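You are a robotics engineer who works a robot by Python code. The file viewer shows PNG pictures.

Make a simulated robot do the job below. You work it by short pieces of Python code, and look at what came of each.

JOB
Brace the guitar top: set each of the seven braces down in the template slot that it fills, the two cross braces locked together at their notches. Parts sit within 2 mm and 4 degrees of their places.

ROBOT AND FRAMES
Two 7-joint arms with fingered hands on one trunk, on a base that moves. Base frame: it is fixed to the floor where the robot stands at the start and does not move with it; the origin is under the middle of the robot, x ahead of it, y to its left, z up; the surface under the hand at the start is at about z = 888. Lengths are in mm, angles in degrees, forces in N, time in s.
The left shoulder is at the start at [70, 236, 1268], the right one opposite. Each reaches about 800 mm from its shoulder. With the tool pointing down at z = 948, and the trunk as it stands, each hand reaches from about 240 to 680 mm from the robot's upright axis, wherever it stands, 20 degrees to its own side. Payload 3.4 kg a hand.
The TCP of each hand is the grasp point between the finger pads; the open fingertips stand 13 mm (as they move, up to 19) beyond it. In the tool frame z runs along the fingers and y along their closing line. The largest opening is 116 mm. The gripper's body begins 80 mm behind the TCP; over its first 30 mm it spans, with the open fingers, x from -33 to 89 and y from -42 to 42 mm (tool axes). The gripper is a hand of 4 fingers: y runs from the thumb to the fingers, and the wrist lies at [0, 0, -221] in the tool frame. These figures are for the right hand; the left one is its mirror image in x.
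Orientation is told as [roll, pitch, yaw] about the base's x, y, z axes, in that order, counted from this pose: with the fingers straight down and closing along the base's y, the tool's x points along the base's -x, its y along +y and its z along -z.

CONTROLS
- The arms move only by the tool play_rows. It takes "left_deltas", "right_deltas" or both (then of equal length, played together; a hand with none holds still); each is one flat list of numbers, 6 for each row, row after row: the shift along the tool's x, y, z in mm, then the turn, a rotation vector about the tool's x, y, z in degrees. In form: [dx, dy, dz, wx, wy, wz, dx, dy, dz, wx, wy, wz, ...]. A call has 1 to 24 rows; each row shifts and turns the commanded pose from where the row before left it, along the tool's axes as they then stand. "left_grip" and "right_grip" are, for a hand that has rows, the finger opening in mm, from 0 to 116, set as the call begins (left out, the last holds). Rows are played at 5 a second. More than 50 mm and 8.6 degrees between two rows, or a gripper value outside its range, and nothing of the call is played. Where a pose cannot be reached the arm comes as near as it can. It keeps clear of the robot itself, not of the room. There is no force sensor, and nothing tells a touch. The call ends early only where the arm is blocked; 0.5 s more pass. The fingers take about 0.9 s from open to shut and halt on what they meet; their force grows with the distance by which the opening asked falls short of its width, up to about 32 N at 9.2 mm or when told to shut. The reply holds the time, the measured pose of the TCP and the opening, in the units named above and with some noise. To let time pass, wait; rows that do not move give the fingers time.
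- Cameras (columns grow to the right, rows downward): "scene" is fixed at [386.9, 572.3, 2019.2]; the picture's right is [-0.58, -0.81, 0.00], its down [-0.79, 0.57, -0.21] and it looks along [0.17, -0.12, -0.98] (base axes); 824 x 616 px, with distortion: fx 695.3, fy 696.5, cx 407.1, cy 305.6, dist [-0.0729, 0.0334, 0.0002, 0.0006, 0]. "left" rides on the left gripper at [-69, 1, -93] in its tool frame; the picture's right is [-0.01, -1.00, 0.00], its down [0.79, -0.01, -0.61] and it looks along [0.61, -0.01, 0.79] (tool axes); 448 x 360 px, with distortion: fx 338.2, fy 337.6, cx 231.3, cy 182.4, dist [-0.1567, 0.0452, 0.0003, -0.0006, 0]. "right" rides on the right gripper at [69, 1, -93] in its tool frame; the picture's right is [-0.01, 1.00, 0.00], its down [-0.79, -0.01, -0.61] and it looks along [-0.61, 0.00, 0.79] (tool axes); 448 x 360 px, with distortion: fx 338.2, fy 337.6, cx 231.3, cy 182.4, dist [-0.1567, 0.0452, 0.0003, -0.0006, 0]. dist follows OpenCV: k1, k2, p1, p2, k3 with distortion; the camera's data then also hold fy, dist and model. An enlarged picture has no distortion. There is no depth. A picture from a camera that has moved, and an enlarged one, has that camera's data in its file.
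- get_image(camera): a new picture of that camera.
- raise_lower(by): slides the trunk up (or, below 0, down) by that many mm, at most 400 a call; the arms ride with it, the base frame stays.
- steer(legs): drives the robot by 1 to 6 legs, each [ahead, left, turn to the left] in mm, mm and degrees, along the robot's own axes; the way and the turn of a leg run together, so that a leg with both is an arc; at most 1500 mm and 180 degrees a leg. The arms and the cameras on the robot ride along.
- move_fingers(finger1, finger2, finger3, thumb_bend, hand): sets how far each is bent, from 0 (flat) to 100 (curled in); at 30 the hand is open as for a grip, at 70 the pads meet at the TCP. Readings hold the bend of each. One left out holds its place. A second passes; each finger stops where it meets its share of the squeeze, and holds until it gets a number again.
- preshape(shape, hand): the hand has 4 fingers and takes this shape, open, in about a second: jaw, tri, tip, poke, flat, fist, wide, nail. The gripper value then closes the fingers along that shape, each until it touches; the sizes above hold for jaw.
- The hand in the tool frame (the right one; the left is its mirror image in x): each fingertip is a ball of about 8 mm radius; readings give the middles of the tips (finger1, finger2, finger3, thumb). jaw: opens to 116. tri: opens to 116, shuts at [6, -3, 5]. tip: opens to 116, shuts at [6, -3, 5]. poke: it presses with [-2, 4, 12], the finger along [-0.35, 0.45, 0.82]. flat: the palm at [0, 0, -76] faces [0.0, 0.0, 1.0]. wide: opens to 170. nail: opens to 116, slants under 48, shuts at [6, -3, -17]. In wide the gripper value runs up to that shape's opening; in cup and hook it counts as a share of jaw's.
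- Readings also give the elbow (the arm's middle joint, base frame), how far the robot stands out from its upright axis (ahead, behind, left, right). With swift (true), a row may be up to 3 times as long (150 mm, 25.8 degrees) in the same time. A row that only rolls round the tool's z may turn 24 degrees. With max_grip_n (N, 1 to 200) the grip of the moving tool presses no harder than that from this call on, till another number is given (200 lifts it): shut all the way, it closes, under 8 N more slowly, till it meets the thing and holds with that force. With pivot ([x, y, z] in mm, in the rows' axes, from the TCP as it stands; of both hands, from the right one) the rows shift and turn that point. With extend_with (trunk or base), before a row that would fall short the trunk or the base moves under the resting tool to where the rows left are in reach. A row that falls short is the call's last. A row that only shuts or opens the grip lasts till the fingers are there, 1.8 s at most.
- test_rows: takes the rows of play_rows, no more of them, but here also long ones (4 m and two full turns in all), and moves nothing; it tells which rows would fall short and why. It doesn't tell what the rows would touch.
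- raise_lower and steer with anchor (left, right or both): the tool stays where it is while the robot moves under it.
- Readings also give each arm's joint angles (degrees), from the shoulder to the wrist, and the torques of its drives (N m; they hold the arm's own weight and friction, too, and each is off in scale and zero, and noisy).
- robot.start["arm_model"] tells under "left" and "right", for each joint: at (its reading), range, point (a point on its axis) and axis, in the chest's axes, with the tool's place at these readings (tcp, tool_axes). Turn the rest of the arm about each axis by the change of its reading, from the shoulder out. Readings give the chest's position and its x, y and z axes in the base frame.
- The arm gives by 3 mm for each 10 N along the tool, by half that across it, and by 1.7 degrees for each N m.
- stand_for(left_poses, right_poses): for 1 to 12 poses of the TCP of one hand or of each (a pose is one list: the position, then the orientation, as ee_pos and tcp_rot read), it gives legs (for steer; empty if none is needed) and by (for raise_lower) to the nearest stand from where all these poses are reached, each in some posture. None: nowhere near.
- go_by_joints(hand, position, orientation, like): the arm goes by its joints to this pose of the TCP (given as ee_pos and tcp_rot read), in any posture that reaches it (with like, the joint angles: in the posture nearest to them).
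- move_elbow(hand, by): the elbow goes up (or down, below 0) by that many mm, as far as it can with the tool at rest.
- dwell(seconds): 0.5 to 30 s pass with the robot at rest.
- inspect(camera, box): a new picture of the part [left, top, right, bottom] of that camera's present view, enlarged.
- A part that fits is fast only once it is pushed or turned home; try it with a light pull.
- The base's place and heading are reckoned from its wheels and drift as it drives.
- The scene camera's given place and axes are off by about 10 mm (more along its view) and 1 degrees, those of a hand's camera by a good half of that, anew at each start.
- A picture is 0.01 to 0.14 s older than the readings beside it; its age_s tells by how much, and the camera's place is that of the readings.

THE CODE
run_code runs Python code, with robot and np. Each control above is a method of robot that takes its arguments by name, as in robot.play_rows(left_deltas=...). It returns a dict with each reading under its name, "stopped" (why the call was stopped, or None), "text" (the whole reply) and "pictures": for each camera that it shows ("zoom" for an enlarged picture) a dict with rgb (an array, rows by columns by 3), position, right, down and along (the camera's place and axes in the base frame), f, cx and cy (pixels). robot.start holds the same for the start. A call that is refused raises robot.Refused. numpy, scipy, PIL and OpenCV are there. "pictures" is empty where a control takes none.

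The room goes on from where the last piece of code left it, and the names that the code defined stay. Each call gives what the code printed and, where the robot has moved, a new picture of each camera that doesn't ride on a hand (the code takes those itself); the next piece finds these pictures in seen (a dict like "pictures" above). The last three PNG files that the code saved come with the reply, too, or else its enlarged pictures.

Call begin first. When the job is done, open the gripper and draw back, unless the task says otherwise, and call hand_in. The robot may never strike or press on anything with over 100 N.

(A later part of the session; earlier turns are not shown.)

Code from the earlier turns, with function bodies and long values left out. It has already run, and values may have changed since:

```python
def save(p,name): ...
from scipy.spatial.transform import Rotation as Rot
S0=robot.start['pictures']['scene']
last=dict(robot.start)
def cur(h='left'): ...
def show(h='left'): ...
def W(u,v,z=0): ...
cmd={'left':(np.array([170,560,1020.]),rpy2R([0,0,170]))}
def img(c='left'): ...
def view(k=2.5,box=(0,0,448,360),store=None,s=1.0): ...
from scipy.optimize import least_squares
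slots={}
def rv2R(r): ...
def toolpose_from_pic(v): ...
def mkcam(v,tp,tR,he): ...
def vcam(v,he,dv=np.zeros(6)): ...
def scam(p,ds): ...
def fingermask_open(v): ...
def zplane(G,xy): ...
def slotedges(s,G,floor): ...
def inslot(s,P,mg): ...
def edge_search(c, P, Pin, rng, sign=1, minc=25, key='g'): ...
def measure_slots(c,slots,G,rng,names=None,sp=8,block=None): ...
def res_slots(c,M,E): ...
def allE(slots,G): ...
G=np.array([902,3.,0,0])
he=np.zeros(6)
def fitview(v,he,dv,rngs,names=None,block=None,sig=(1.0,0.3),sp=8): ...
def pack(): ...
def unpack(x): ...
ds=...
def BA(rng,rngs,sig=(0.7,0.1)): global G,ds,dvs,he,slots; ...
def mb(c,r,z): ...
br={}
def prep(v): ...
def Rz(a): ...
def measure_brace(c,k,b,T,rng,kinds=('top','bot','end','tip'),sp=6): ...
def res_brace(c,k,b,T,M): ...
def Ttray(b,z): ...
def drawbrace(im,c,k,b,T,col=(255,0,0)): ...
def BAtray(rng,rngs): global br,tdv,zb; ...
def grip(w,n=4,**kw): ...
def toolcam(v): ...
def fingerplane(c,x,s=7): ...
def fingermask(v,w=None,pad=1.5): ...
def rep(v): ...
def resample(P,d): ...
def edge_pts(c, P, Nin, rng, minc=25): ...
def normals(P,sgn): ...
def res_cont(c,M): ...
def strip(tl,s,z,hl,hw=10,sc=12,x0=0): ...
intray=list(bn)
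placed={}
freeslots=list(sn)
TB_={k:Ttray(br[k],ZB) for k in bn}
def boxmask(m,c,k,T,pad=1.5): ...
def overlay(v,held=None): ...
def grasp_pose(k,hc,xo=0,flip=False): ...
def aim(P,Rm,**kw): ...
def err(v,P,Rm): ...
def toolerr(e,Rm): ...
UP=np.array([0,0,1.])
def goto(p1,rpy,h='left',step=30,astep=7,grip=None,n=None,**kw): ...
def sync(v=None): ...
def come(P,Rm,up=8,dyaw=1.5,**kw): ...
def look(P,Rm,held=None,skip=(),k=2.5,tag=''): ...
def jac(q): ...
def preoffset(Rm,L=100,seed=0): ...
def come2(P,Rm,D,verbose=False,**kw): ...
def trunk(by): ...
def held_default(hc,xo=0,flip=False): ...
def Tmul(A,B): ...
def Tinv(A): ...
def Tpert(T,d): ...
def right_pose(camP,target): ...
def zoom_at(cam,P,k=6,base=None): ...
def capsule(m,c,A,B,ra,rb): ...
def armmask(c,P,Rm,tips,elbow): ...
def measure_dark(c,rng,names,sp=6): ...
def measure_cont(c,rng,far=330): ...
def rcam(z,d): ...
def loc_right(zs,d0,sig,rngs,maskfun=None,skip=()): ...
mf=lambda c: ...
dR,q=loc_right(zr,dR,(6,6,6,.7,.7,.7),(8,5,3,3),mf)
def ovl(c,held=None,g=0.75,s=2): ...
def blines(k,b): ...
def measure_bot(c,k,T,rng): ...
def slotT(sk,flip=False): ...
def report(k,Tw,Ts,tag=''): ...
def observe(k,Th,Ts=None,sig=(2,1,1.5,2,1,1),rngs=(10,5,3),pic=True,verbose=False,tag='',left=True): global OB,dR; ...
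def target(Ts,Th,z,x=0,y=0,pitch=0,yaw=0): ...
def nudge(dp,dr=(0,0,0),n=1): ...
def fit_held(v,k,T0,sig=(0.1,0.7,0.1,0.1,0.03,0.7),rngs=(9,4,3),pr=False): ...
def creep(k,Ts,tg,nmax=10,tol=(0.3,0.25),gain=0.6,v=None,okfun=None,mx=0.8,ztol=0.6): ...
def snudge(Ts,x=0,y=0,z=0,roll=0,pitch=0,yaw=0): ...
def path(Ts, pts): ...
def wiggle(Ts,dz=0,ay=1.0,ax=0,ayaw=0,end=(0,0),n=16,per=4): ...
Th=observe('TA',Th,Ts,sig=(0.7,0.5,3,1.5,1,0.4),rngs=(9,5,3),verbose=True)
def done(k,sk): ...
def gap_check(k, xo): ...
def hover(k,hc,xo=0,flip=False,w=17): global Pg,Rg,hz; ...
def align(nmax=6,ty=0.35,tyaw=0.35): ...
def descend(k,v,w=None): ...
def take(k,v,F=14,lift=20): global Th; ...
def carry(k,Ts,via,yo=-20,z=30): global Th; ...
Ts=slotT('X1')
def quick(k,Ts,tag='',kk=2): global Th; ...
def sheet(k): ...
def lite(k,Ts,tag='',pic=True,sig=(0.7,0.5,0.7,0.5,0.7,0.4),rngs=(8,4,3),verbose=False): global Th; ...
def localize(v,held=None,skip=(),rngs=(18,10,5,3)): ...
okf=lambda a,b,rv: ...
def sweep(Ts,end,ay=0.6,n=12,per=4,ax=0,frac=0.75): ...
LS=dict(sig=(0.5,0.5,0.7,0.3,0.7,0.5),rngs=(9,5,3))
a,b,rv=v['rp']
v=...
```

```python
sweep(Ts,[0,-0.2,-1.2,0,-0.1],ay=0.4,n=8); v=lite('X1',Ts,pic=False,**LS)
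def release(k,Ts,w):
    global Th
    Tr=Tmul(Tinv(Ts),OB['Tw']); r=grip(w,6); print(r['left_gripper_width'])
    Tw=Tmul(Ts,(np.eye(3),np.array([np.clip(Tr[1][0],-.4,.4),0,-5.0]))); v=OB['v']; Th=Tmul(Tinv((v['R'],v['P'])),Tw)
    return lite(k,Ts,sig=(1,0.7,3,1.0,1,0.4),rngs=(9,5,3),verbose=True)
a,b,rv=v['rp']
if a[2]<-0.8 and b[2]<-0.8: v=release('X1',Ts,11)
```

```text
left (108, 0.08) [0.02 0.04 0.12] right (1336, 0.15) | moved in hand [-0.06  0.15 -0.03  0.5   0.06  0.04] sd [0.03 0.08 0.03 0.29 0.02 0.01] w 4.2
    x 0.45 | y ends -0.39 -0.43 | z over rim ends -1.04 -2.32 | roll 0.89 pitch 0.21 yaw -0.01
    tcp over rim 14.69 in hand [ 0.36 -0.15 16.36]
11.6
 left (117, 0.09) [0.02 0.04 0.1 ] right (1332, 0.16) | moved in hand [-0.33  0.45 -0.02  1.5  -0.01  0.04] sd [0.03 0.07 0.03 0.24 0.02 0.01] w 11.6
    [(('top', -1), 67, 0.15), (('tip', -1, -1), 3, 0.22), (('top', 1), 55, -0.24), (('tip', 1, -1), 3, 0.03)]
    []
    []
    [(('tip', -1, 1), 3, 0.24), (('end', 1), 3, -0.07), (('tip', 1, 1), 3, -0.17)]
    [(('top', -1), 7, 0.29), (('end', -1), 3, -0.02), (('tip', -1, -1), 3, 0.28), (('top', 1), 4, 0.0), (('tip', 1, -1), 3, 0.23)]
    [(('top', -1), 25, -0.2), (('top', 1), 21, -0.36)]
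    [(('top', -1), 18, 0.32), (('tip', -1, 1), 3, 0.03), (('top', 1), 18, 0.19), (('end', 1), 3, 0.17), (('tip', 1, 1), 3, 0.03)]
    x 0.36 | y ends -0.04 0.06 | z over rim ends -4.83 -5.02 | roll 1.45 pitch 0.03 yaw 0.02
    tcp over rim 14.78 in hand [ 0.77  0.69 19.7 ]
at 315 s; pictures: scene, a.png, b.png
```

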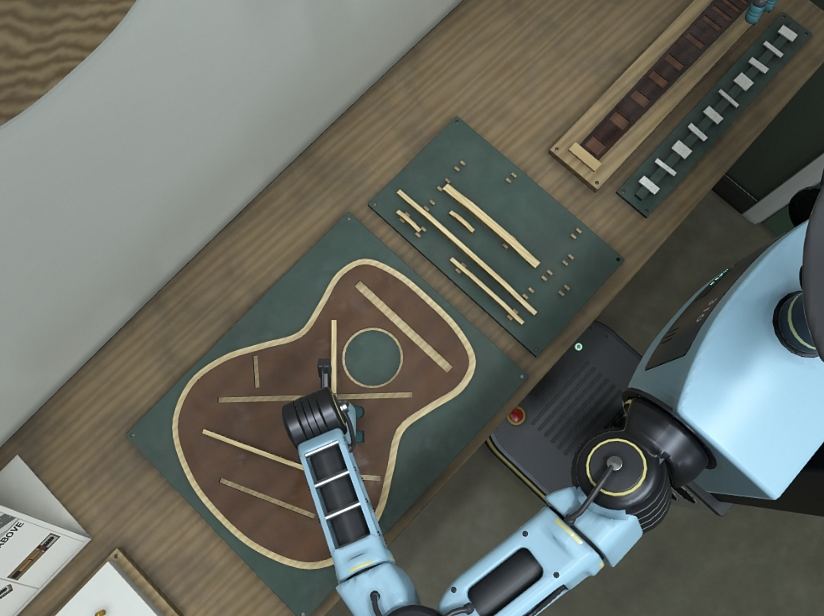

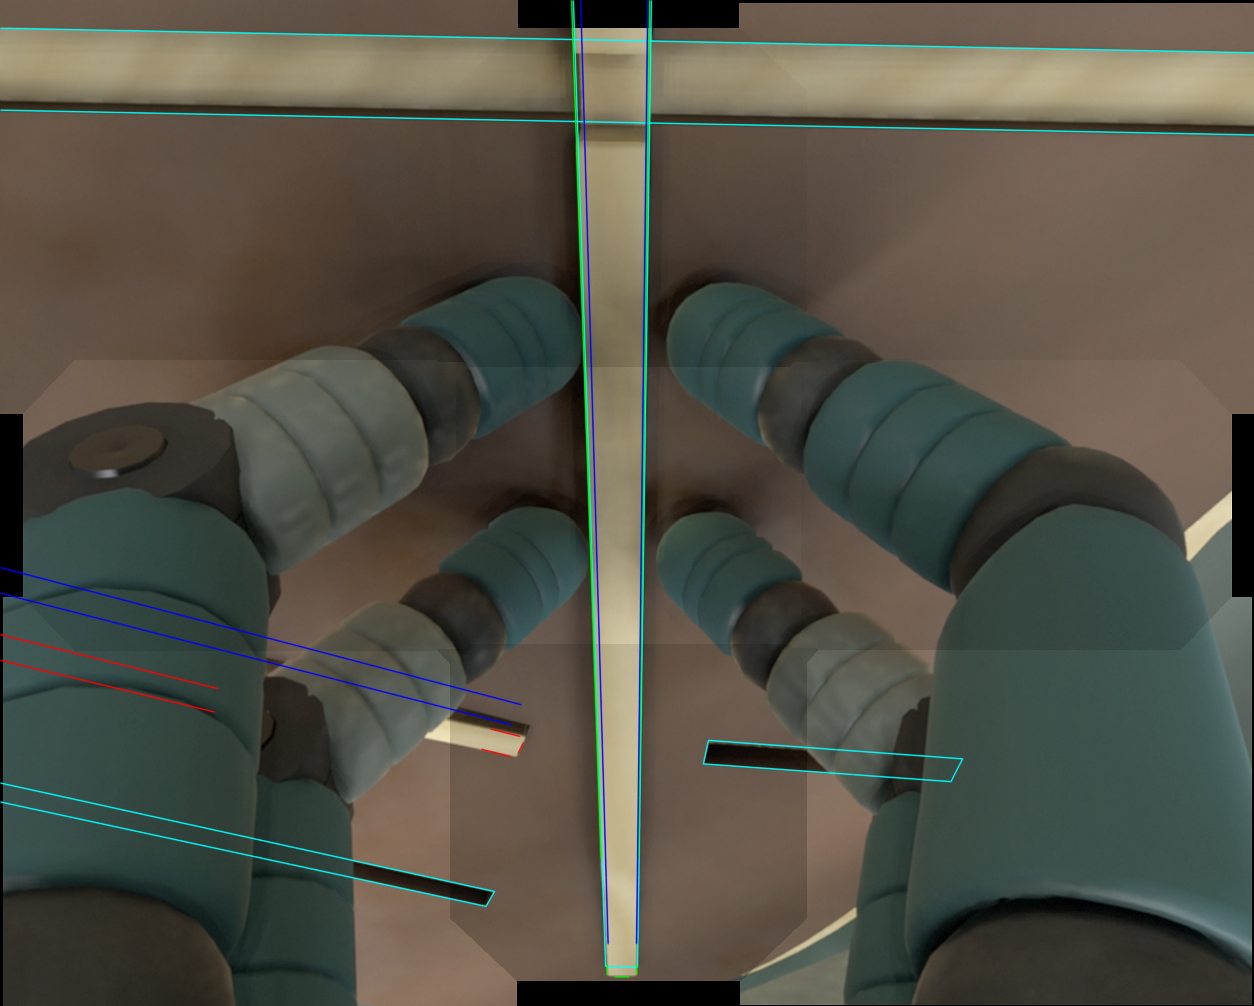

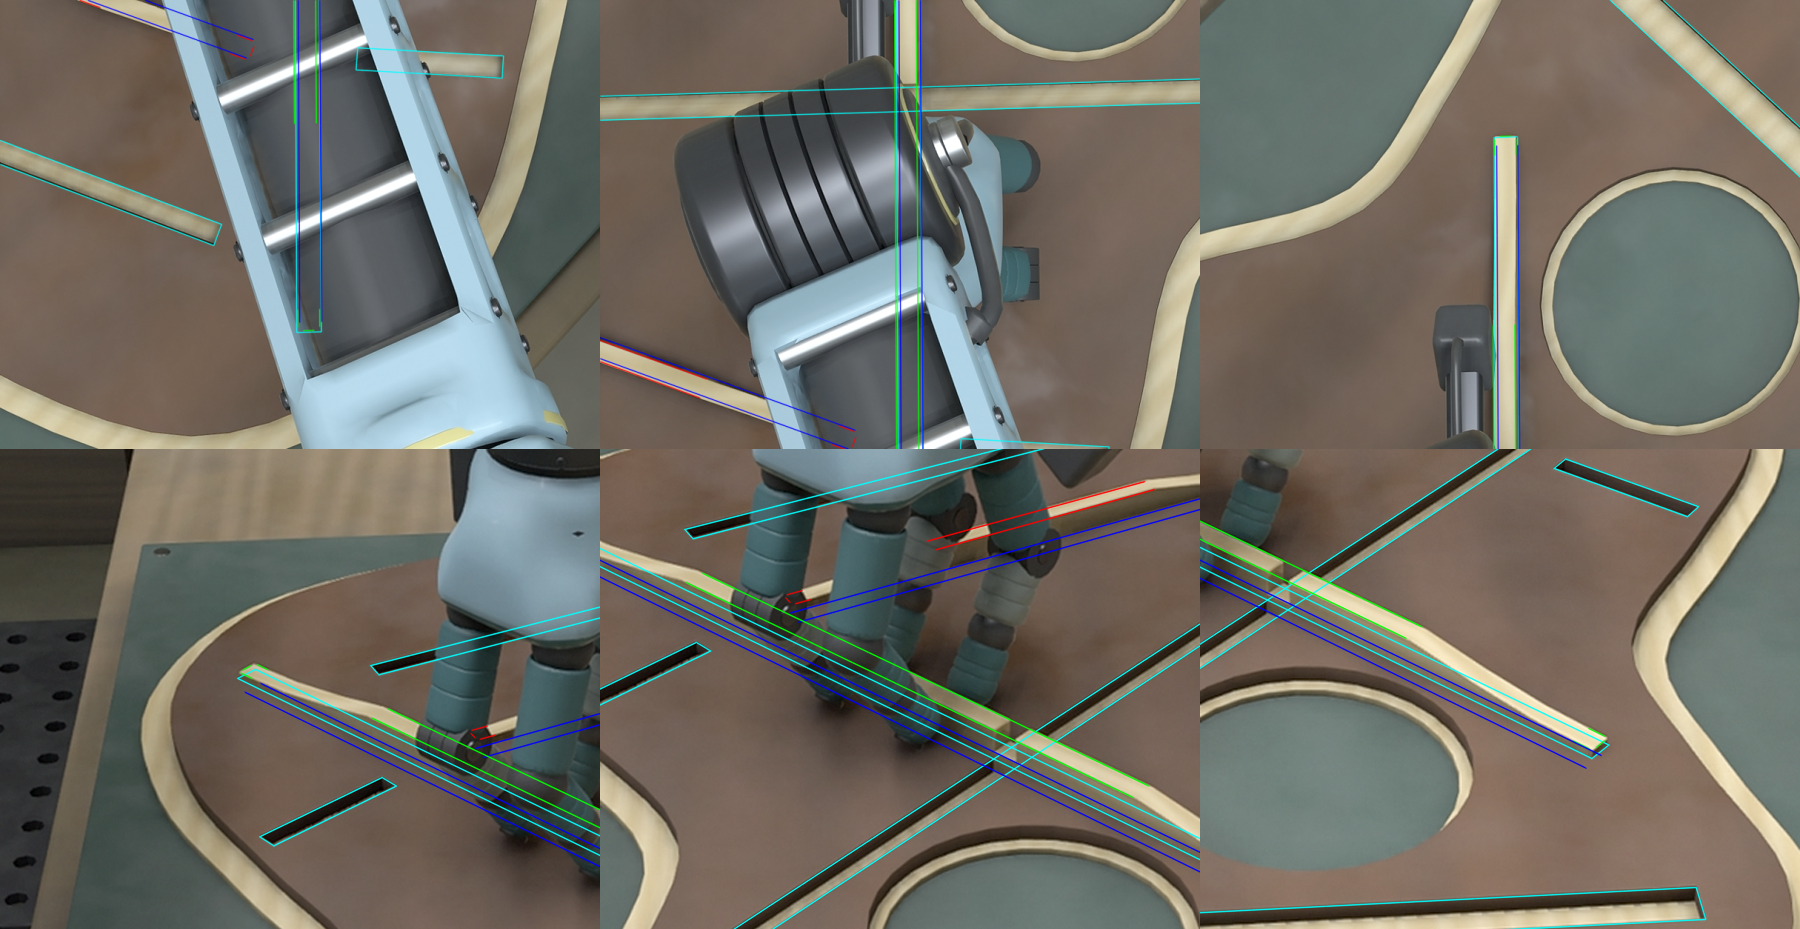

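```python
def done(k,sk):
    Tw=OB['Tw']; Tr=Tmul(Tinv(Ts),Tw); rv=Rot.from_matrix(Tr[0]).as_rotvec(degrees=True)
    top=Tr[0]@[0,0,10]+Tr[1]
    TB_[k]=Tmul(Ts,(Rz(rv[2]),np.array([top[0],top[1],-5.0]))); freeslots.remove(sk); placed[k]=sk
    grip(br[k][4]+13,4); p,Rm=cmd['left']; goto(p+UP*15,Rm,step=4); goto(p+UP*65,Rm,step=15); sync()
done('X1','X1')
# refine resting braces from the free scene view
def refit_scene(ks,pr=True):
    S1=scam(S0,ds)
    for k in ks:
        T=TB_[k]; L_=br[k][3]; xs=[0] if L_<80 else ([-L_/2+30,L_/2-30] if L_<250 else [-L_/2+35,0,L_/2-35])
        zs=[scam(zoom_at('scene',T[0]@[x,0,8]+T[1],6,S1),ds) for x in xs]; P,Rm=cur()
        for c in zs: c['mask']=armmask(c,P,Rm,last['left_fingertips'],last['left_elbow'])
        d=np.zeros(3); mk=lambda d:Tpert(T,np.array([d[0],d[1],0,0,0,d[2]]))
        for rng in(8,4,3):
            Ms=[measure_brace(c,k,br[k],mk(d),rng,kinds=('top','end','tip'),sp=3) for c in zs]
            s=least_squares(lambda d:np.concatenate([res_brace(c,k,br[k],mk(d),M)/0.4 for c,M in zip(zs,Ms)]+[d/1.0]),d,loss='cauchy',f_scale=max(1.5,rng/1.5)); d=s.x
        TB_[k]=mk(d); print(k,'shift',d.round(2),len(s.fun)-3,np.median(np.abs(s.fun[:-3])).round(2)*0.4)
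        if k in placed: report(k,TB_[k],slotT(placed[k]),'   ')
goto([560,400,985],[0,0,11],step=25); sync()
v=hover('WD',12.4,-12,w=22); save(overlay(v),'a.png'); print(hz); show()
refit_scene(['TA','X1'])
```

```text
0 err(tool) [-0.61  1.4   0.24 -0.26 -0.13  0.01] (141, 0.23) dv [-0.34 -0.39 -0.66  0.1  -0.02 -0.13] sd [0.03 0.01 0.05]
1 err(tool) [-0.59  0.39  0.42 -0.24 -0.12  0.01] (139, 0.22) dv [-0.31  0.27 -0.6   0.06  0.02 -0.13] sd [0.03 0.01 0.05]
2 err(tool) [ 0.52  0.02 -0.05  0.35 -0.02 -0.  ] (138, 0.21) dv [-0.32  0.05 -0.74  0.1  -0.02 -0.05] sd [0.03 0.02 0.05]
3 err(tool) [-0.51  0.52  0.42 -0.03  0.36 -0.  ] (141, 0.22) dv [-0.62  0.29 -0.03  0.08 -0.02 -0.04] sd [0.03 0.02 0.05]
4 err(tool) [-0.19 -0.4  -0.02 -0.09 -0.29  0.  ] (138, 0.2) dv [-0.39 -0.12 -0.5   0.05 -0.05 -0.15] sd [0.04 0.02 0.05]
5 err(tool) [-0.19 -0.43 -0.05 -0.08 -0.29  0.  ] (138, 0.19) dv [-0.38 -0.15 -0.47  0.04 -0.05 -0.15] sd [0.03 0.02 0.05]
16.57404251156902
left [611.7, 242.2, 924.5] [-0.3, 0.2, 11.6] w 22.0 j [67.5, 18.3, -86.7, 96.4, -111.5, 88.1, -11.4] elbow [463.7, 514.6, 1165.6] t 335.4
TA shift [0.13 0.34 0.27] 136 0.05600000000000001
    x -0.14 | y ends 0.27 0.40 | z over rim ends -5.05 -4.65 | roll 0.23 pitch -0.11 yaw 0.04
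X1 shift [-0.06  0.1  -0.  ] 172 0.136
    x 0.30 | y ends -0.18 -0.11 | z over rim ends -5.00 -5.00 | roll 0.00 pitch 0.00 yaw 0.01
at 335 s; pictures: scene, a.png
```

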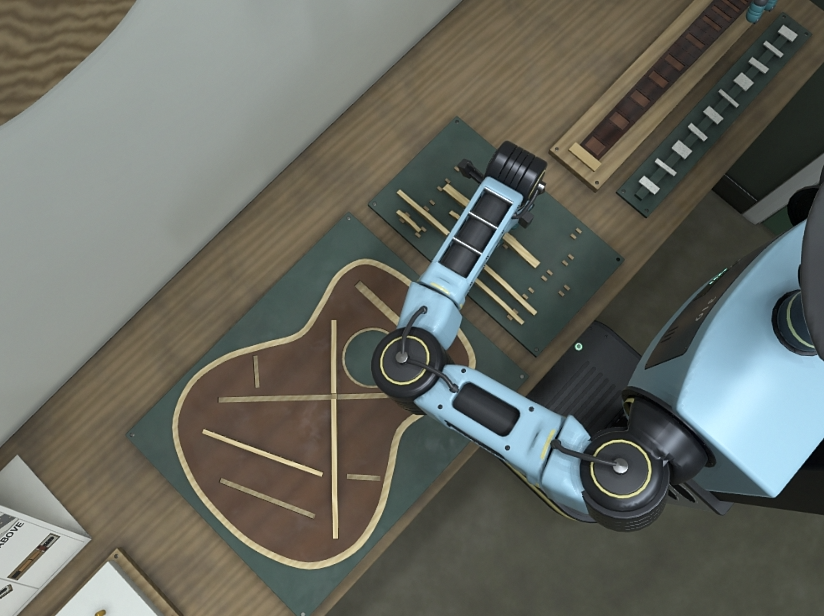

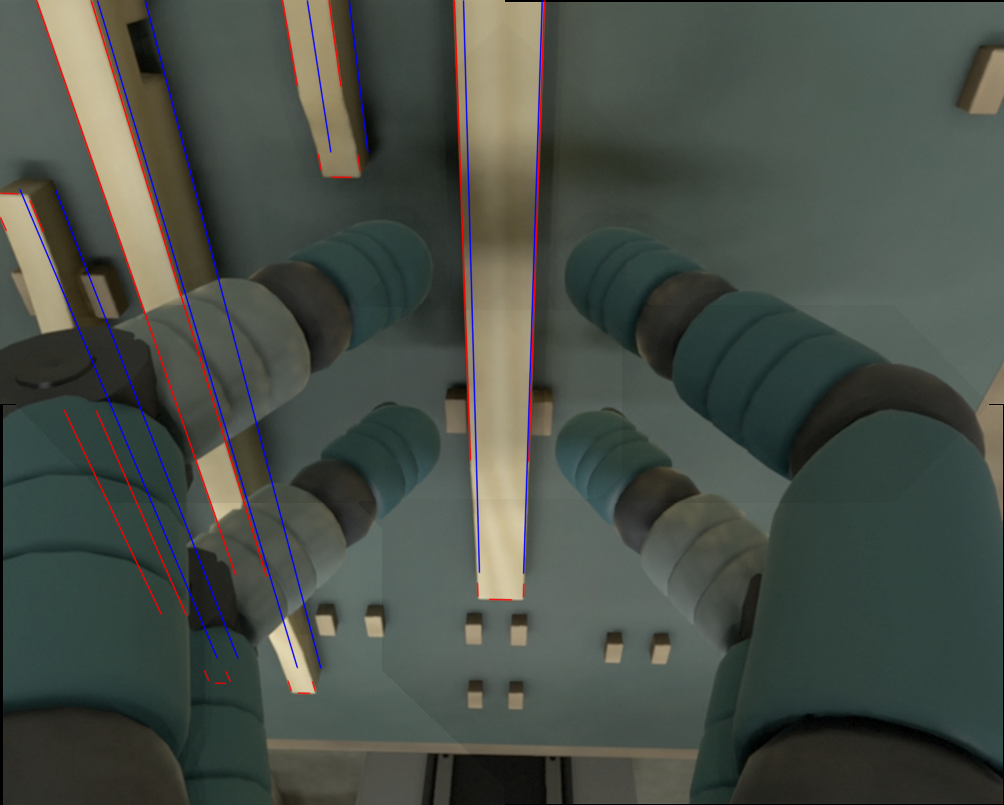

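```python
v=descend('WD',v,18)
if abs(v['e'][1])<0.8 and abs(v['e'][2])<0.7: v=take('WD',v)
else: save(overlay(v),'a.png')
```

```text
down err(tool) [ 0.05  0.03 -0.08  0.08  0.1   0.01] (102, 0.23) dv [-1.23 -0.03 -0.32  0.25 -0.03 -0.  ] sd [0.19 0.04 0.09]
closed 9.2 [[-18.7, 12.1, 4.5], [18.4, 11.9, 4.3], [19.3, -12.3, 3.8], [-18.6, -11.5, 3.4]] [68.0, 68.0, 68.0, 67.0]
held d [-0.7   0.37  0.67 -0.18 -0.09  0.27] [(('top', -1), 24), (('end', -1), 3), (('tip', -1, -1), 3), (('top', 1), 20), (('tip', 1, -1), 3)] (53, 0.1)
9.2 [-11.38  -0.44  15.99] [-779.0, 161.0]
at 343 s; pictures: scene, a.png
```

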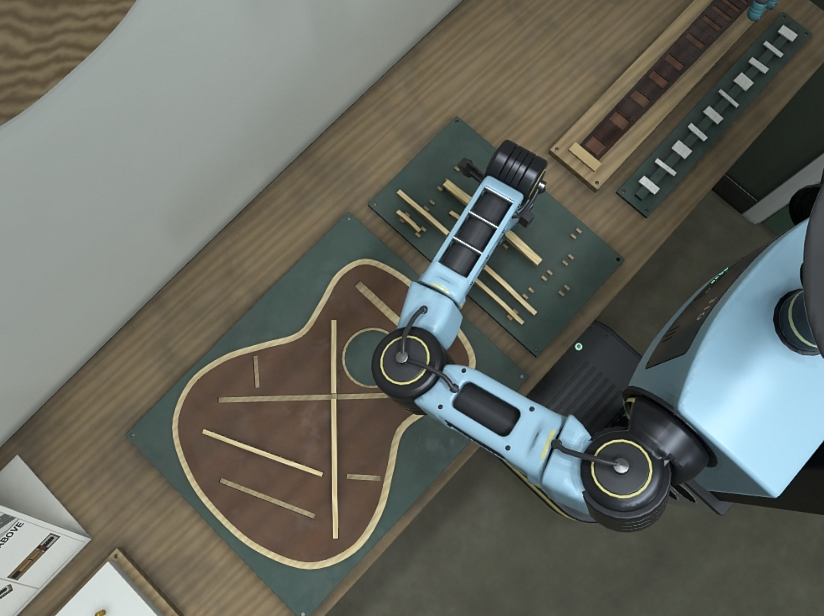

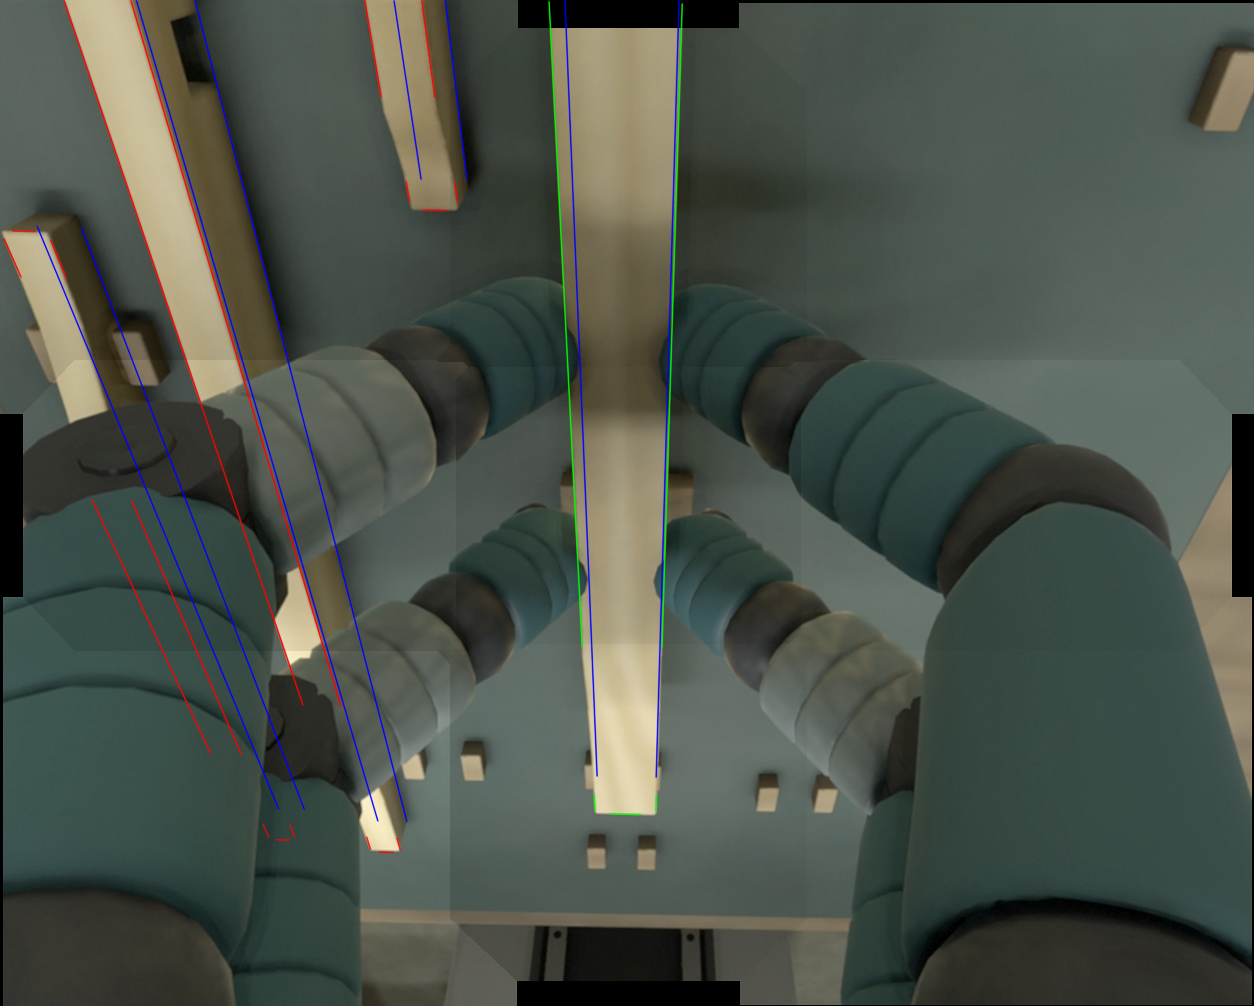

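```python
def carry(k,Ts,via,yo=-20,z=30):
    global Th
    p,Rm=cmd['left']; goto(np.r_[p[:2],980],Rm,step=12)
    P,R1=target(Ts,Th,z,y=yo)
    for q in via: goto(q[0],q[1],step=20,astep=5); sync()
    goto(np.r_[P[:2],980],R1,step=20,astep=5); sync(); goto(P,R1,step=10); show()
    v=view(k=2); Th=fit_held(v,k,Th,sig=(0.7,1.5,0.3,0.3,0.3,1.5),rngs=(14,7,3),pr=True)
    return lite(k,Ts,sig=(2,1,2,0.7,1,0.5),rngs=(14,8,4,3),verbose=True)
def dip(k,Ts,sgn,pitch,xin=0.8,nmax=10):
    # sgn: which end goes low (+1: the +x end)
    L_=br[k][3]; dz=L_/2*np.radians(pitch); tg=dict(z=1.0+dz,x=-sgn*xin,pitch=sgn*pitch)
    P,Rm=target(Ts,Th,**tg); goto(P+UP*10,Rm,step=8); v=quick(k,Ts,'hi'); P,Rm=target(Ts,Th,**tg); goto(P+UP*1.5,Rm,step=3)
    def okf(a,b,rv):
        lo,hi=(b,a) if sgn>0 else (a,b); return abs(lo[1])<0.25 and abs(hi[1])<max(0.5,L_*0.005) and 0<-sgn*lo[0]<xin+1.0 and 0.2<lo[2]<2.0
    v,ok=creep(k,Ts,tg,nmax,okfun=okf,gain=0.5); print('ok',ok); return v,ok
Ts=slotT('WD'); v=carry('WD',Ts,[],yo=20)
v,ok=dip('WD',Ts,-1,1.5)
```

```text
left [552.7, 484.8, 953.4] [0.3, 0.3, 10.5] w 9.2 j [64.4, 66.1, -79.4, 119.3, -105.2, 84.0, -37.3] elbow [309.2, 666.0, 1215.1] t 348.0
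held d [-0.09 -0.32 -0.04 -0.01  0.15 -0.42] [(('top', -1), 24), (('end', -1), 3), (('tip', -1, -1), 3), (('top', 1), 22), (('tip', 1, -1), 3)] (55, 0.12)
 left (124, 0.12) [0.03 0.02 0.02] right (1016, 0.13) | moved in hand [-0.05 -0.08 -0.36 -0.24  0.28 -0.05] sd [0.04 0.07 0.03 0.25 0.03 0.02] w 8.6
    [(('top', -1), 24, 0.2), (('end', -1), 3, 0.3), (('tip', -1, -1), 3, 0.18), (('top', 1), 21, -0.14), (('tip', 1, -1), 3, -0.11)]
    [(('end', -1), 3, -0.2), (('tip', -1, -1), 3, -0.03), (('tip', 1, -1), 1, 0.42)]
    []
    [(('top', -1), 5, -0.22), (('end', -1), 3, 0.4), (('tip', -1, -1), 3, -0.04), (('top', 1), 4, -0.2), (('tip', 1, -1), 3, -0.4), (('bot', -1), 13, -0.23)]
    [(('top', -1), 9, -0.07), (('tip', -1, 1), 3, 0.26), (('top', 1), 5, -0.39), (('tip', 1, 1), 2, 0.62), (('bot', -1), 26, 0.32)]
    x 0.89 | y ends 21.31 18.57 | z over rim ends 31.21 29.64 | roll -0.07 pitch 0.43 yaw -0.75
    tcp over rim 46.86 in hand [-11.24  -0.84  16.39]
hi (29, 0.08) sd0.34 hd[0.00 0.01](54, 0.24) x 0.55 | y ends -0.93 0.36 | z over rim ends 11.57 16.30 | roll -0.15 pitch -1.29 yaw 0.35
0 (24, 0.07) sd0.32 hd[0.01 -0.02](55, 0.21) x 0.65 | y ends 1.07 0.24 | z over rim ends 1.35 7.64 | roll 0.25 pitch -1.72 yaw -0.22
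1 (24, 0.05) sd0.33 hd[-0.00 0.01](56, 0.23) x 0.59 | y ends 0.90 0.34 | z over rim ends 0.82 7.07 | roll 0.25 pitch -1.70 yaw -0.15
2 (24, 0.06) sd0.39 hd[-0.01 -0.01](56, 0.3) x 0.54 | y ends 0.19 -0.47 | z over rim ends 1.15 5.47 | roll -0.09 pitch -1.18 yaw -0.18
ok True
at 355 s; pictures: scene, a.png, b.png
```

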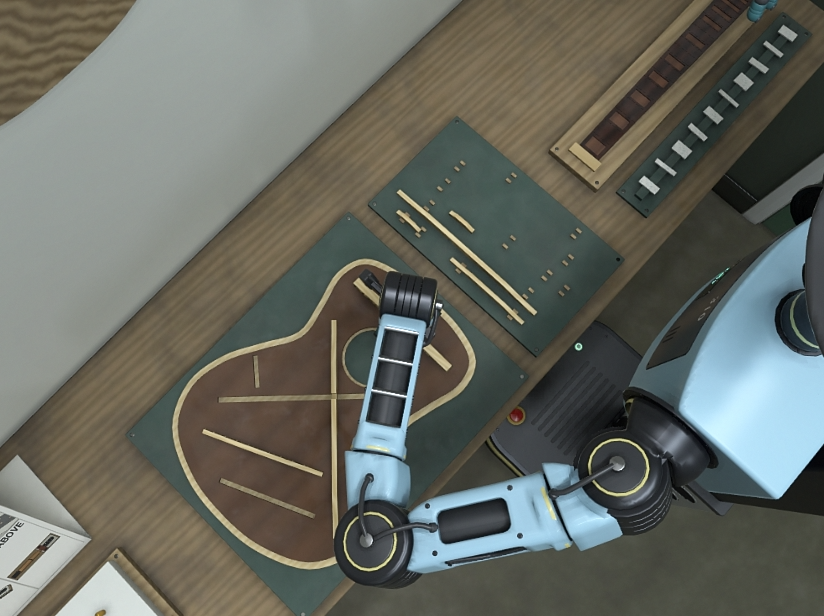

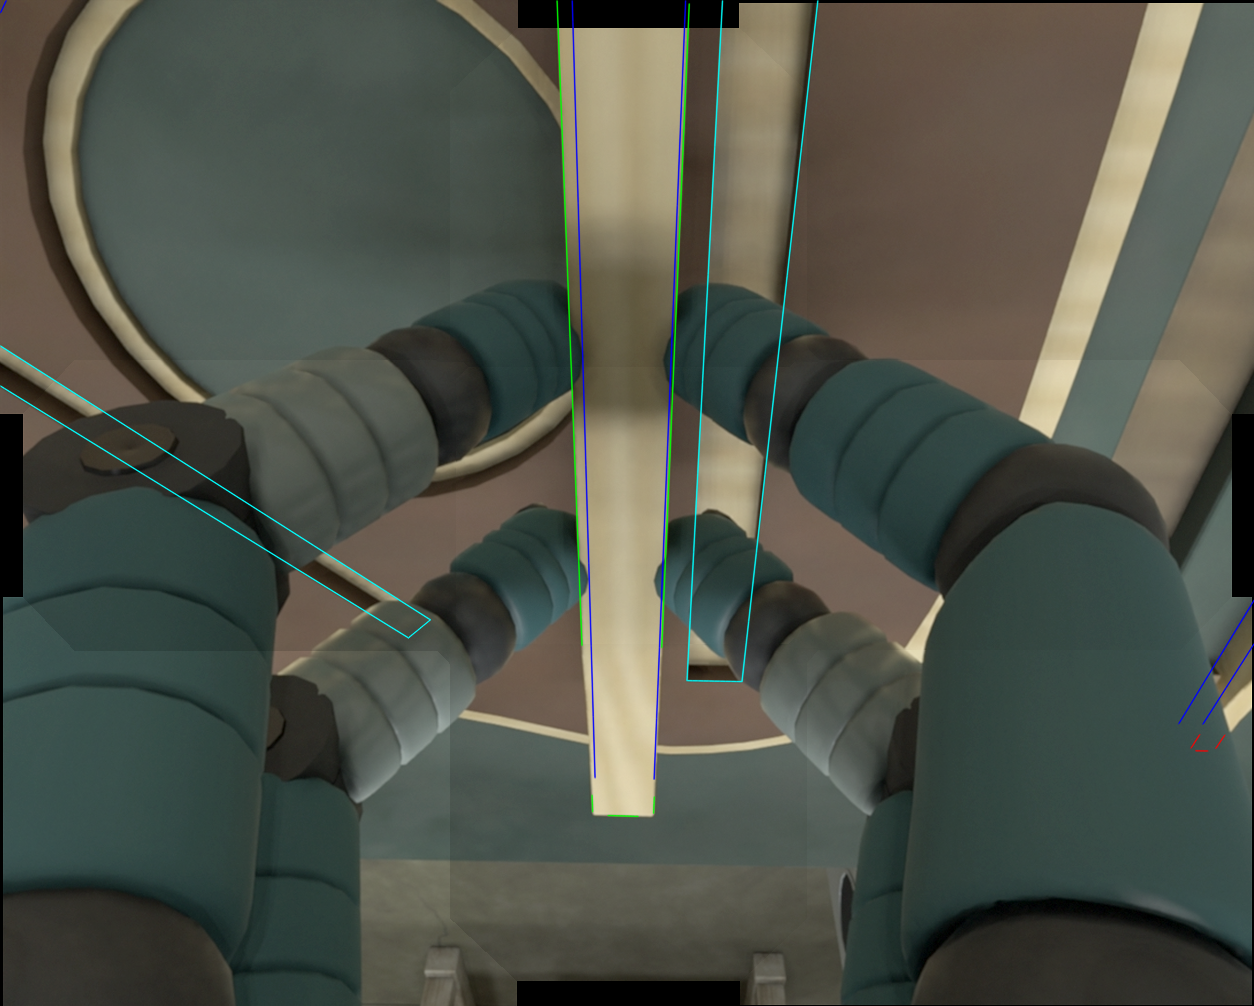

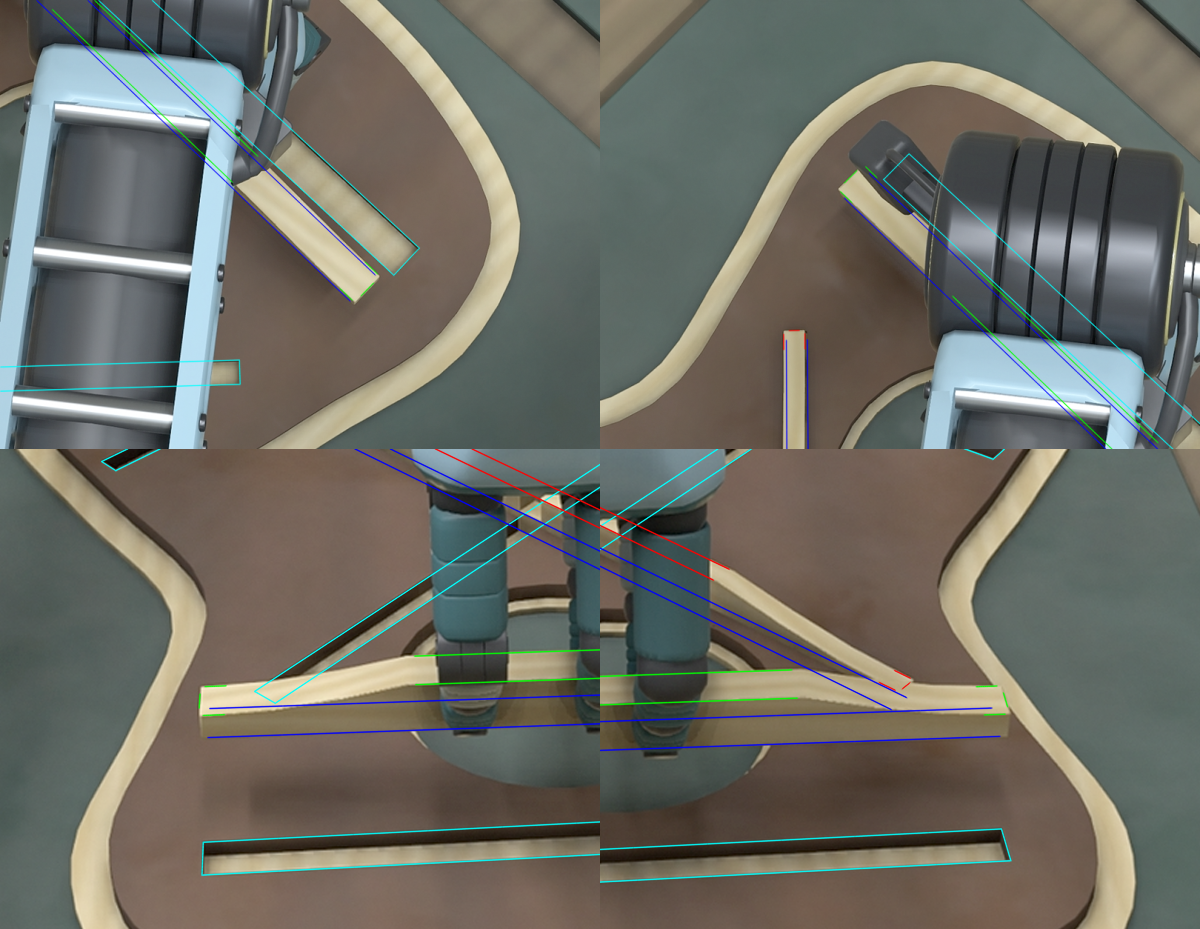

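```python
def localize(v,held=None,skip=(),rngs=(18,10,5,3)):
    prep(v); m0=fingermask(v,pad=0.3)
    if held: boxmask(m0,toolcam(v),held[0],held[1],1.0)
    pp,pR=toolpose_from_pic(v); v['pp']=(pp+v['tp'])/2; v['pR']=Rot.from_matrix(np.array([pR,v['tR']])).mean().as_matrix()
    dv=np.zeros(6); E=allE(slots,G); ks=[k for k in TB_ if k not in skip]
    for rng in rngs:
        v['mask']=m0; c=vcam(v,he,dv)
        Mb={k:measure_brace(c,k,br[k],TB_[k],min(rng,10),kinds=('top','end','tip','bot') if k in intray else('top','end','tip'),sp=3) for k in ks if np.linalg.norm(TB_[k][1]-c['position'])<400}
        m1=m0.copy()
        for k in ks: boxmask(m1,c,k,TB_[k],0.5)
        c['mask']=m1
        near=c['position'][1]>380
        Ms=(measure_slots(c,slots,G,rng,freeslots,sp=3)+measure_dark(c,min(rng,10),freeslots,sp=3)) if freeslots and near else []
        Mc=measure_cont(c,rng)
        def f(d):
            c=vcam(v,he,d); return np.concatenate([res_slots(c,Ms,E),res_cont(c,Mc)]+[res_brace(c,k,br[k],TB_[k],M) for k,M in Mb.items()]+[d[:3]/1.5,d[3:]/0.2])
        s=least_squares(f,dv,loss='soft_l1' if rng>12 else 'cauchy',f_scale=max(0.6,rng/4)); dv=s.x
    r=s.fun[:-6]; v['dv']=dv; v['P']=v['pp']+dv[:3]; v['R']=rv2R(dv[3:])@v['pR']; v['q']=(len(r),round(float(np.median(np.abs(r))),2) if len(r) else 0)
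    v['info']=s.jac.T@s.jac/0.6**2; v['sd']=np.sqrt(np.diag(np.linalg.inv(s.jac.T@s.jac)))*0.3
    return v['P'],v['R']
def observe(k,Th,Ts=None,sig=(2,1,1.5,2,1,1),rngs=(10,5,3),pic=True,verbose=False,tag='',left=True):
    global dR,OB
    v=view(s=0.6); localize(v,(k,Th),skip=(k,)); Tt=(v['R'],v['P']); Tw=Tmul(Tt,Th); L_=br[k][3]
    xs=[0] if L_<80 else ([-L_/2+30,L_/2-30] if L_<250 else [-L_/2+35,0,L_/2-35])
    pts=[Tw[0]@[x,0,8]+Tw[1] for x in xs]
    S1=scam(S0,ds); zs=[scam(zoom_at('scene',P,6,S1),ds) for P in pts]
    Rb=rcam(img('right'),dR); zr=[zoom_at('right',P,6,Rb) for P in pts]; zw=[zoom_at('right',W(640,v_,905),3,Rb) for v_ in(420,600)]
    def mf(c):
        m=armmask(c,v['P'],v['R'],v['tips'],last['left_elbow']); boxmask(m,c,k,Tw,3); return m
    d,q=loc_right(zr+zw,dR,(1.2,1.2,1.2,.12,.12,.12),(6,3,2),mf,skip=(k,))
    zr=[rcam(z,d) for z in zr]
    for c in zs+zr: c['mask']=armmask(c,v['P'],v['R'],v['tips'],last['left_elbow'])
    for c in zr:
        for kk in TB_:
            if kk!=k and (TB_[kk][1]-Tw[1])@c['along']<40: boxmask(c['mask'],c,kk,TB_[kk],0.3)
    cl=toolcam(v); cl['mask']=fingermask(v,pad=0.5); Lc=np.linalg.cholesky(v['info']).T
    def poses(x):
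        dv=v['dv']+x[6:]; Tt=(rv2R(dv[3:])@v['pR'],v['pp']+dv[:3]); T=Tpert(Th,x[:6]); return Tt,T,Tmul(Tt,T)
    x=np.zeros(12)
    for rng in rngs:
        Tt,T1,T=poses(x); Ml=measure_brace(cl,k,br[k],T1,rng*1.3,kinds=('top','end','tip'),sp=2)
        A=[(c,measure_brace(c,k,br[k],T,rng,kinds=('top','end','tip'),sp=2),0.4) for c in zs]
        A+=[(c,measure_brace(c,k,br[k],T,max(2,rng*0.6),kinds=('top','end','tip'),sp=3)+measure_bot(c,k,T,max(2,rng*0.6)),0.6) for c in zr]
        wt=lambda M: np.concatenate([np.full(len(n),2.0 if key[0]=='end' else 1.0) for key,n in M]) if M else np.zeros(0)
        def f(x):
            Tt,T1,T=poses(x); return np.concatenate([res_brace(cl,k,br[k],T1,Ml)*wt(Ml)/0.6]+[res_brace(c,k,br[k],T,M)*wt(M)/sg for c,M,sg in A]+[x[:6]/np.array(sig),Lc@x[6:]])
        s=least_squares(f,x,loss='soft_l1' if rng>5 else 'cauchy',f_scale=max(1.5,rng/2)); x=s.x
    Tt,Th,Tw=poses(x); v['dv']=v['dv']+x[6:]; v['R'],v['P']=Tt; sync(v)
    print(tag,'left',v['q'],v['sd'][:3].round(2),'adj',x[6:9].round(2),'right',q,'| moved in hand',x[:6].round(2),'w',last['left_gripper_width'])
    if verbose:
        print('   L',[(m[0],len(m[1]),round(float(np.median(res_brace(cl,k,br[k],Th,[m]))),2)) for m in Ml])
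        for c,M,sg in A: print('   ',[(m[0],len(m[1]),round(float(np.median(res_brace(c,k,br[k],Tw,[m]))),2)) for m in M])
    rep=report(k,Tw,Ts,'   ') if Ts is not None else None
    OB=dict(v=v,zs=zs,zr=zr,Tw=Tw,Th=Th,rep=rep)
    return Th
LH=dict(sig=(0.15,0.5,0.2,0.3,0.2,0.5),rngs=(9,5,3))
v=lite('WD',Ts,verbose=True,**LH)
```

```text
left (24, 0.06) [0.41 0.21 0.32] adj [0.59 0.37 0.48] right (1091, 0.1) | moved in hand [ 0.05  0.05  0.26  0.32 -0.16 -0.  ] w 8.6
   L [(('top', -1), 24, 0.13), (('end', -1), 3, 0.08), (('tip', -1, -1), 3, -0.02), (('top', 1), 21, -0.2), (('tip', 1, -1), 3, -0.03)]
    [(('end', -1), 3, -0.13), (('tip', -1, -1), 3, 0.07)]
    [(('end', 1), 1, 0.11), (('tip', 1, 1), 1, 0.35)]
    [(('top', -1), 3, -0.08), (('end', -1), 3, 0.25), (('tip', -1, -1), 3, 0.08), (('top', 1), 2, 0.07), (('tip', 1, -1), 3, -0.03), (('bot', -1), 10, -0.11)]
    [(('top', -1), 8, 0.16), (('tip', -1, 1), 3, -0.13), (('top', 1), 7, 0.06), (('end', 1), 3, 0.13), (('tip', 1, 1), 3, -0.08), (('bot', -1), 25, -0.04)]
    x 1.03 | y ends 0.60 -0.48 | z over rim ends 1.45 6.06 | roll 0.22 pitch -1.26 yaw -0.29
    tcp over rim 19.62 in hand [-11.29  -0.79  16.14]
at 356 s; pictures: scene, a.png, b.png
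```

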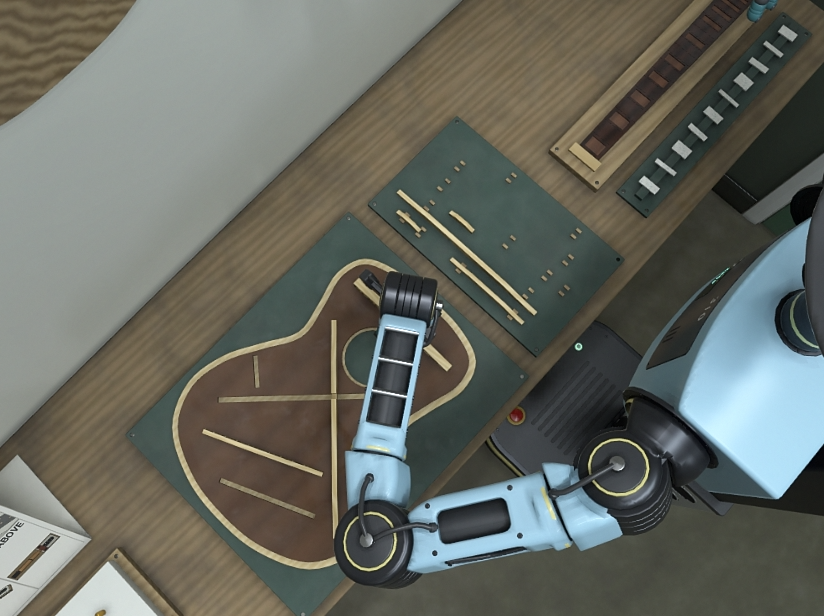

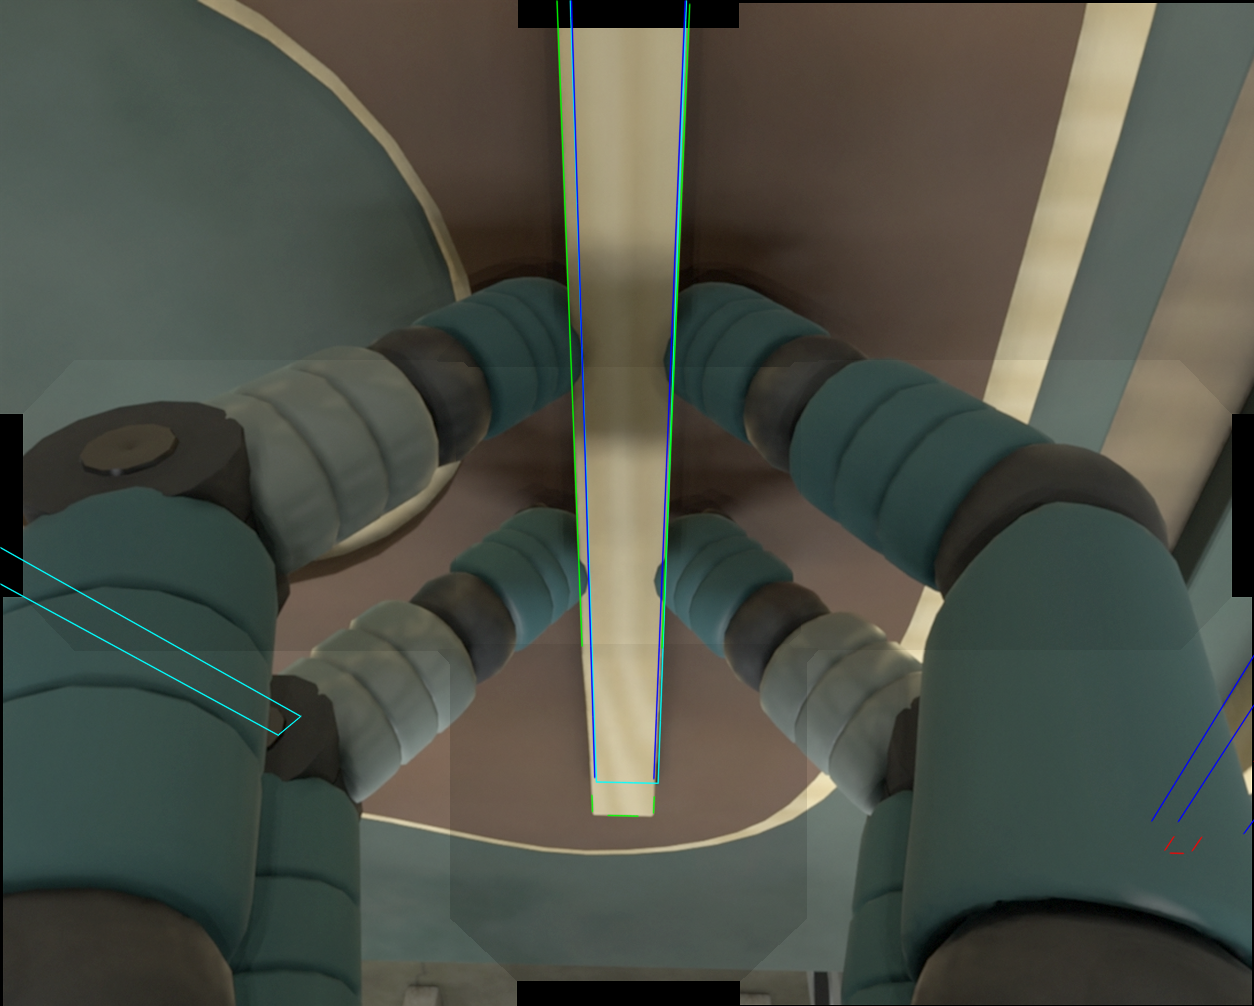

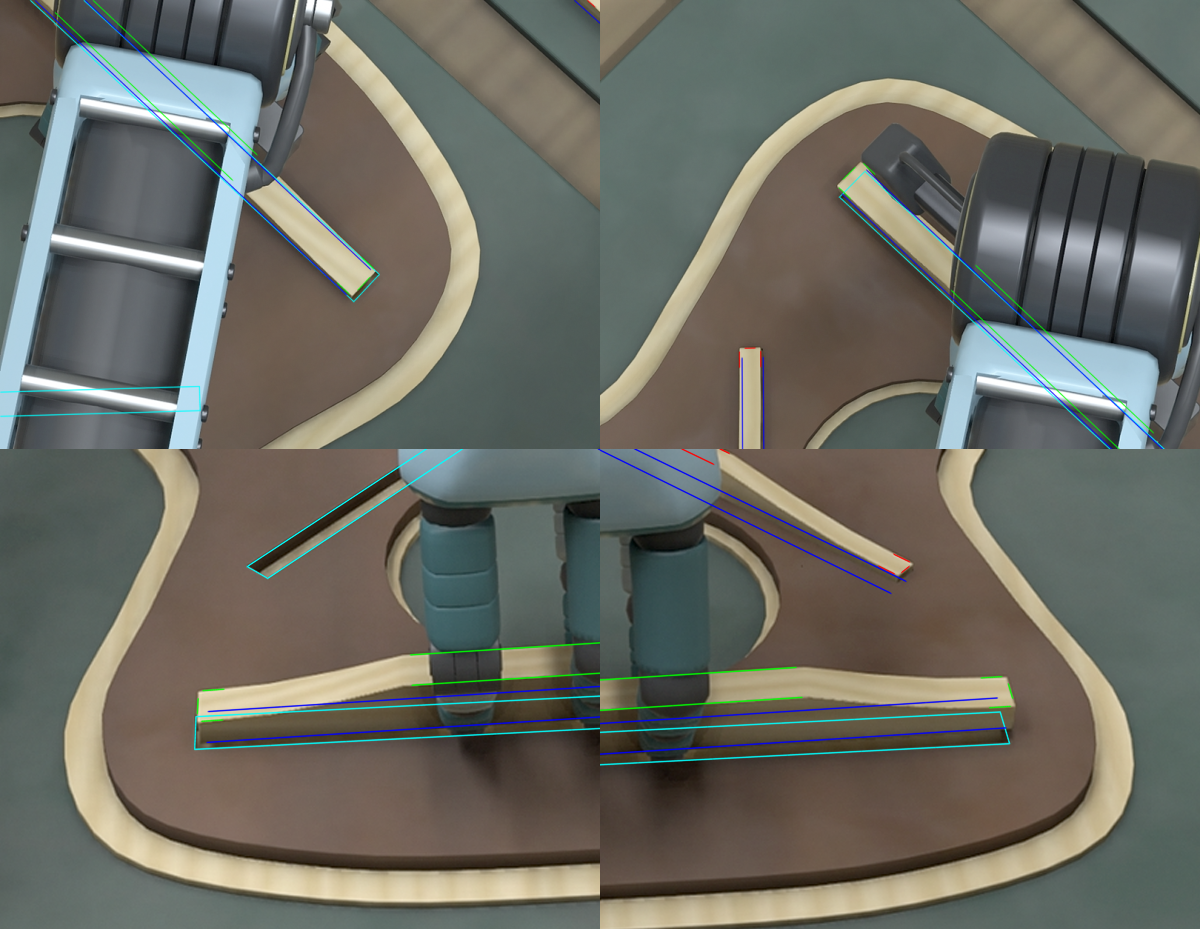

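```python
def tcpz(Ts): v=OB['v']; return Tmul(Tinv(Ts),(v['R'],v['P']))[1][2]
def seat(k,Ts,sgn,nmax=6,ay=0.6,zfloor=14.4,push=0.0):
    for i in range(nmax):
        a,b,rv=OB['rep']; lo,hi=(b,a) if sgn>0 else (a,b); x=(a[0]+b[0])/2; z0=tcpz(Ts); room=z0-zfloor; y=(a[1]+b[1])/2
        if lo[2]<-0.6 and hi[2]<-0.6 and room<0.6: return True
        if lo[2]>-0.9 and hi[2]>0: st='enter'; mv=[np.clip(-sgn*0.6-x,-0.5,0.5),-lo[1],-min(room,lo[2]+2.0),0,0]
        elif hi[2]>0 and sgn*x<-0.25: st='along'; mv=[sgn*0.25-x,-y*0.8,-min(room,0.3),0,0]
        else: st='level'; mv=[np.clip(sgn*0.1-x,-0.4,0.4),-y*0.8,-max(room,0),0,-rv[1]]
        mv[2]=max(mv[2],-(3.5-push)) if push>1.5 else mv[2]
        sweep(Ts,mv,ay=ay if st=='enter' else ay*0.7); v=lite(k,Ts,tag=st+str(np.round(mv,1)),pic=False,**LS)
        push=max(0,push-mv[2]-(z0-tcpz(Ts))); print('    push %.1f'%push)
        if push>3 or np.abs(OB['Th'][1]-Th0[1]).max()>2: return False
    return False
Th0=Th; ok=seat('WD',Ts,-1); print(ok); save(overlay(OB['v'],('WD',Th)),'a.png'); sheet('WD')
```

```text
enter[-0.4 -0.6 -3.4  0.   0. ] left (23, 0.04) [0.36 0.19 0.27] adj [ 0.12  0.12 -0.01] right (1083, 0.1) | moved in hand [0.16 0.05 0.14 0.27 0.03 0.04] w 8.5
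    x 0.54 | y ends 0.02 -0.83 | z over rim ends -1.99 2.54 | roll 0.43 pitch -1.24 yaw -0.23
    tcp over rim 16.00 in hand [-11.45  -0.73  15.99]
    push 0.0
along[-0.8  0.3 -0.3  0.   0. ] left (25, 0.05) [0.39 0.2  0.29] adj [-0.24 -0.02 -0.14] right (1086, 0.1) | moved in hand [ 0.21  0.04  0.    0.02 -0.23  0.1 ] w 8.5
    x -0.48 | y ends -0.20 -0.67 | z over rim ends -2.46 3.04 | roll 0.52 pitch -1.50 yaw -0.12
    tcp over rim 16.00 in hand [-11.67  -0.7   15.99]
    push 0.3
level[ 0.4  0.3 -1.6  0.   1.5] left (21, 0.06) [0.35 0.18 0.26] adj [-0.3  -0.08 -0.16] right (1087, 0.1) | moved in hand [-0.   -0.04  0.12 -0.07 -0.04 -0.  ] w 8.5
    x -0.52 | y ends 0.27 -0.17 | z over rim ends -1.93 -1.50 | roll 0.51 pitch -0.12 yaw -0.12
    tcp over rim 14.18 in hand [-11.67  -0.74  15.88]
    push 0.1
True
at 365 s; pictures: scene, a.png, b.png
```

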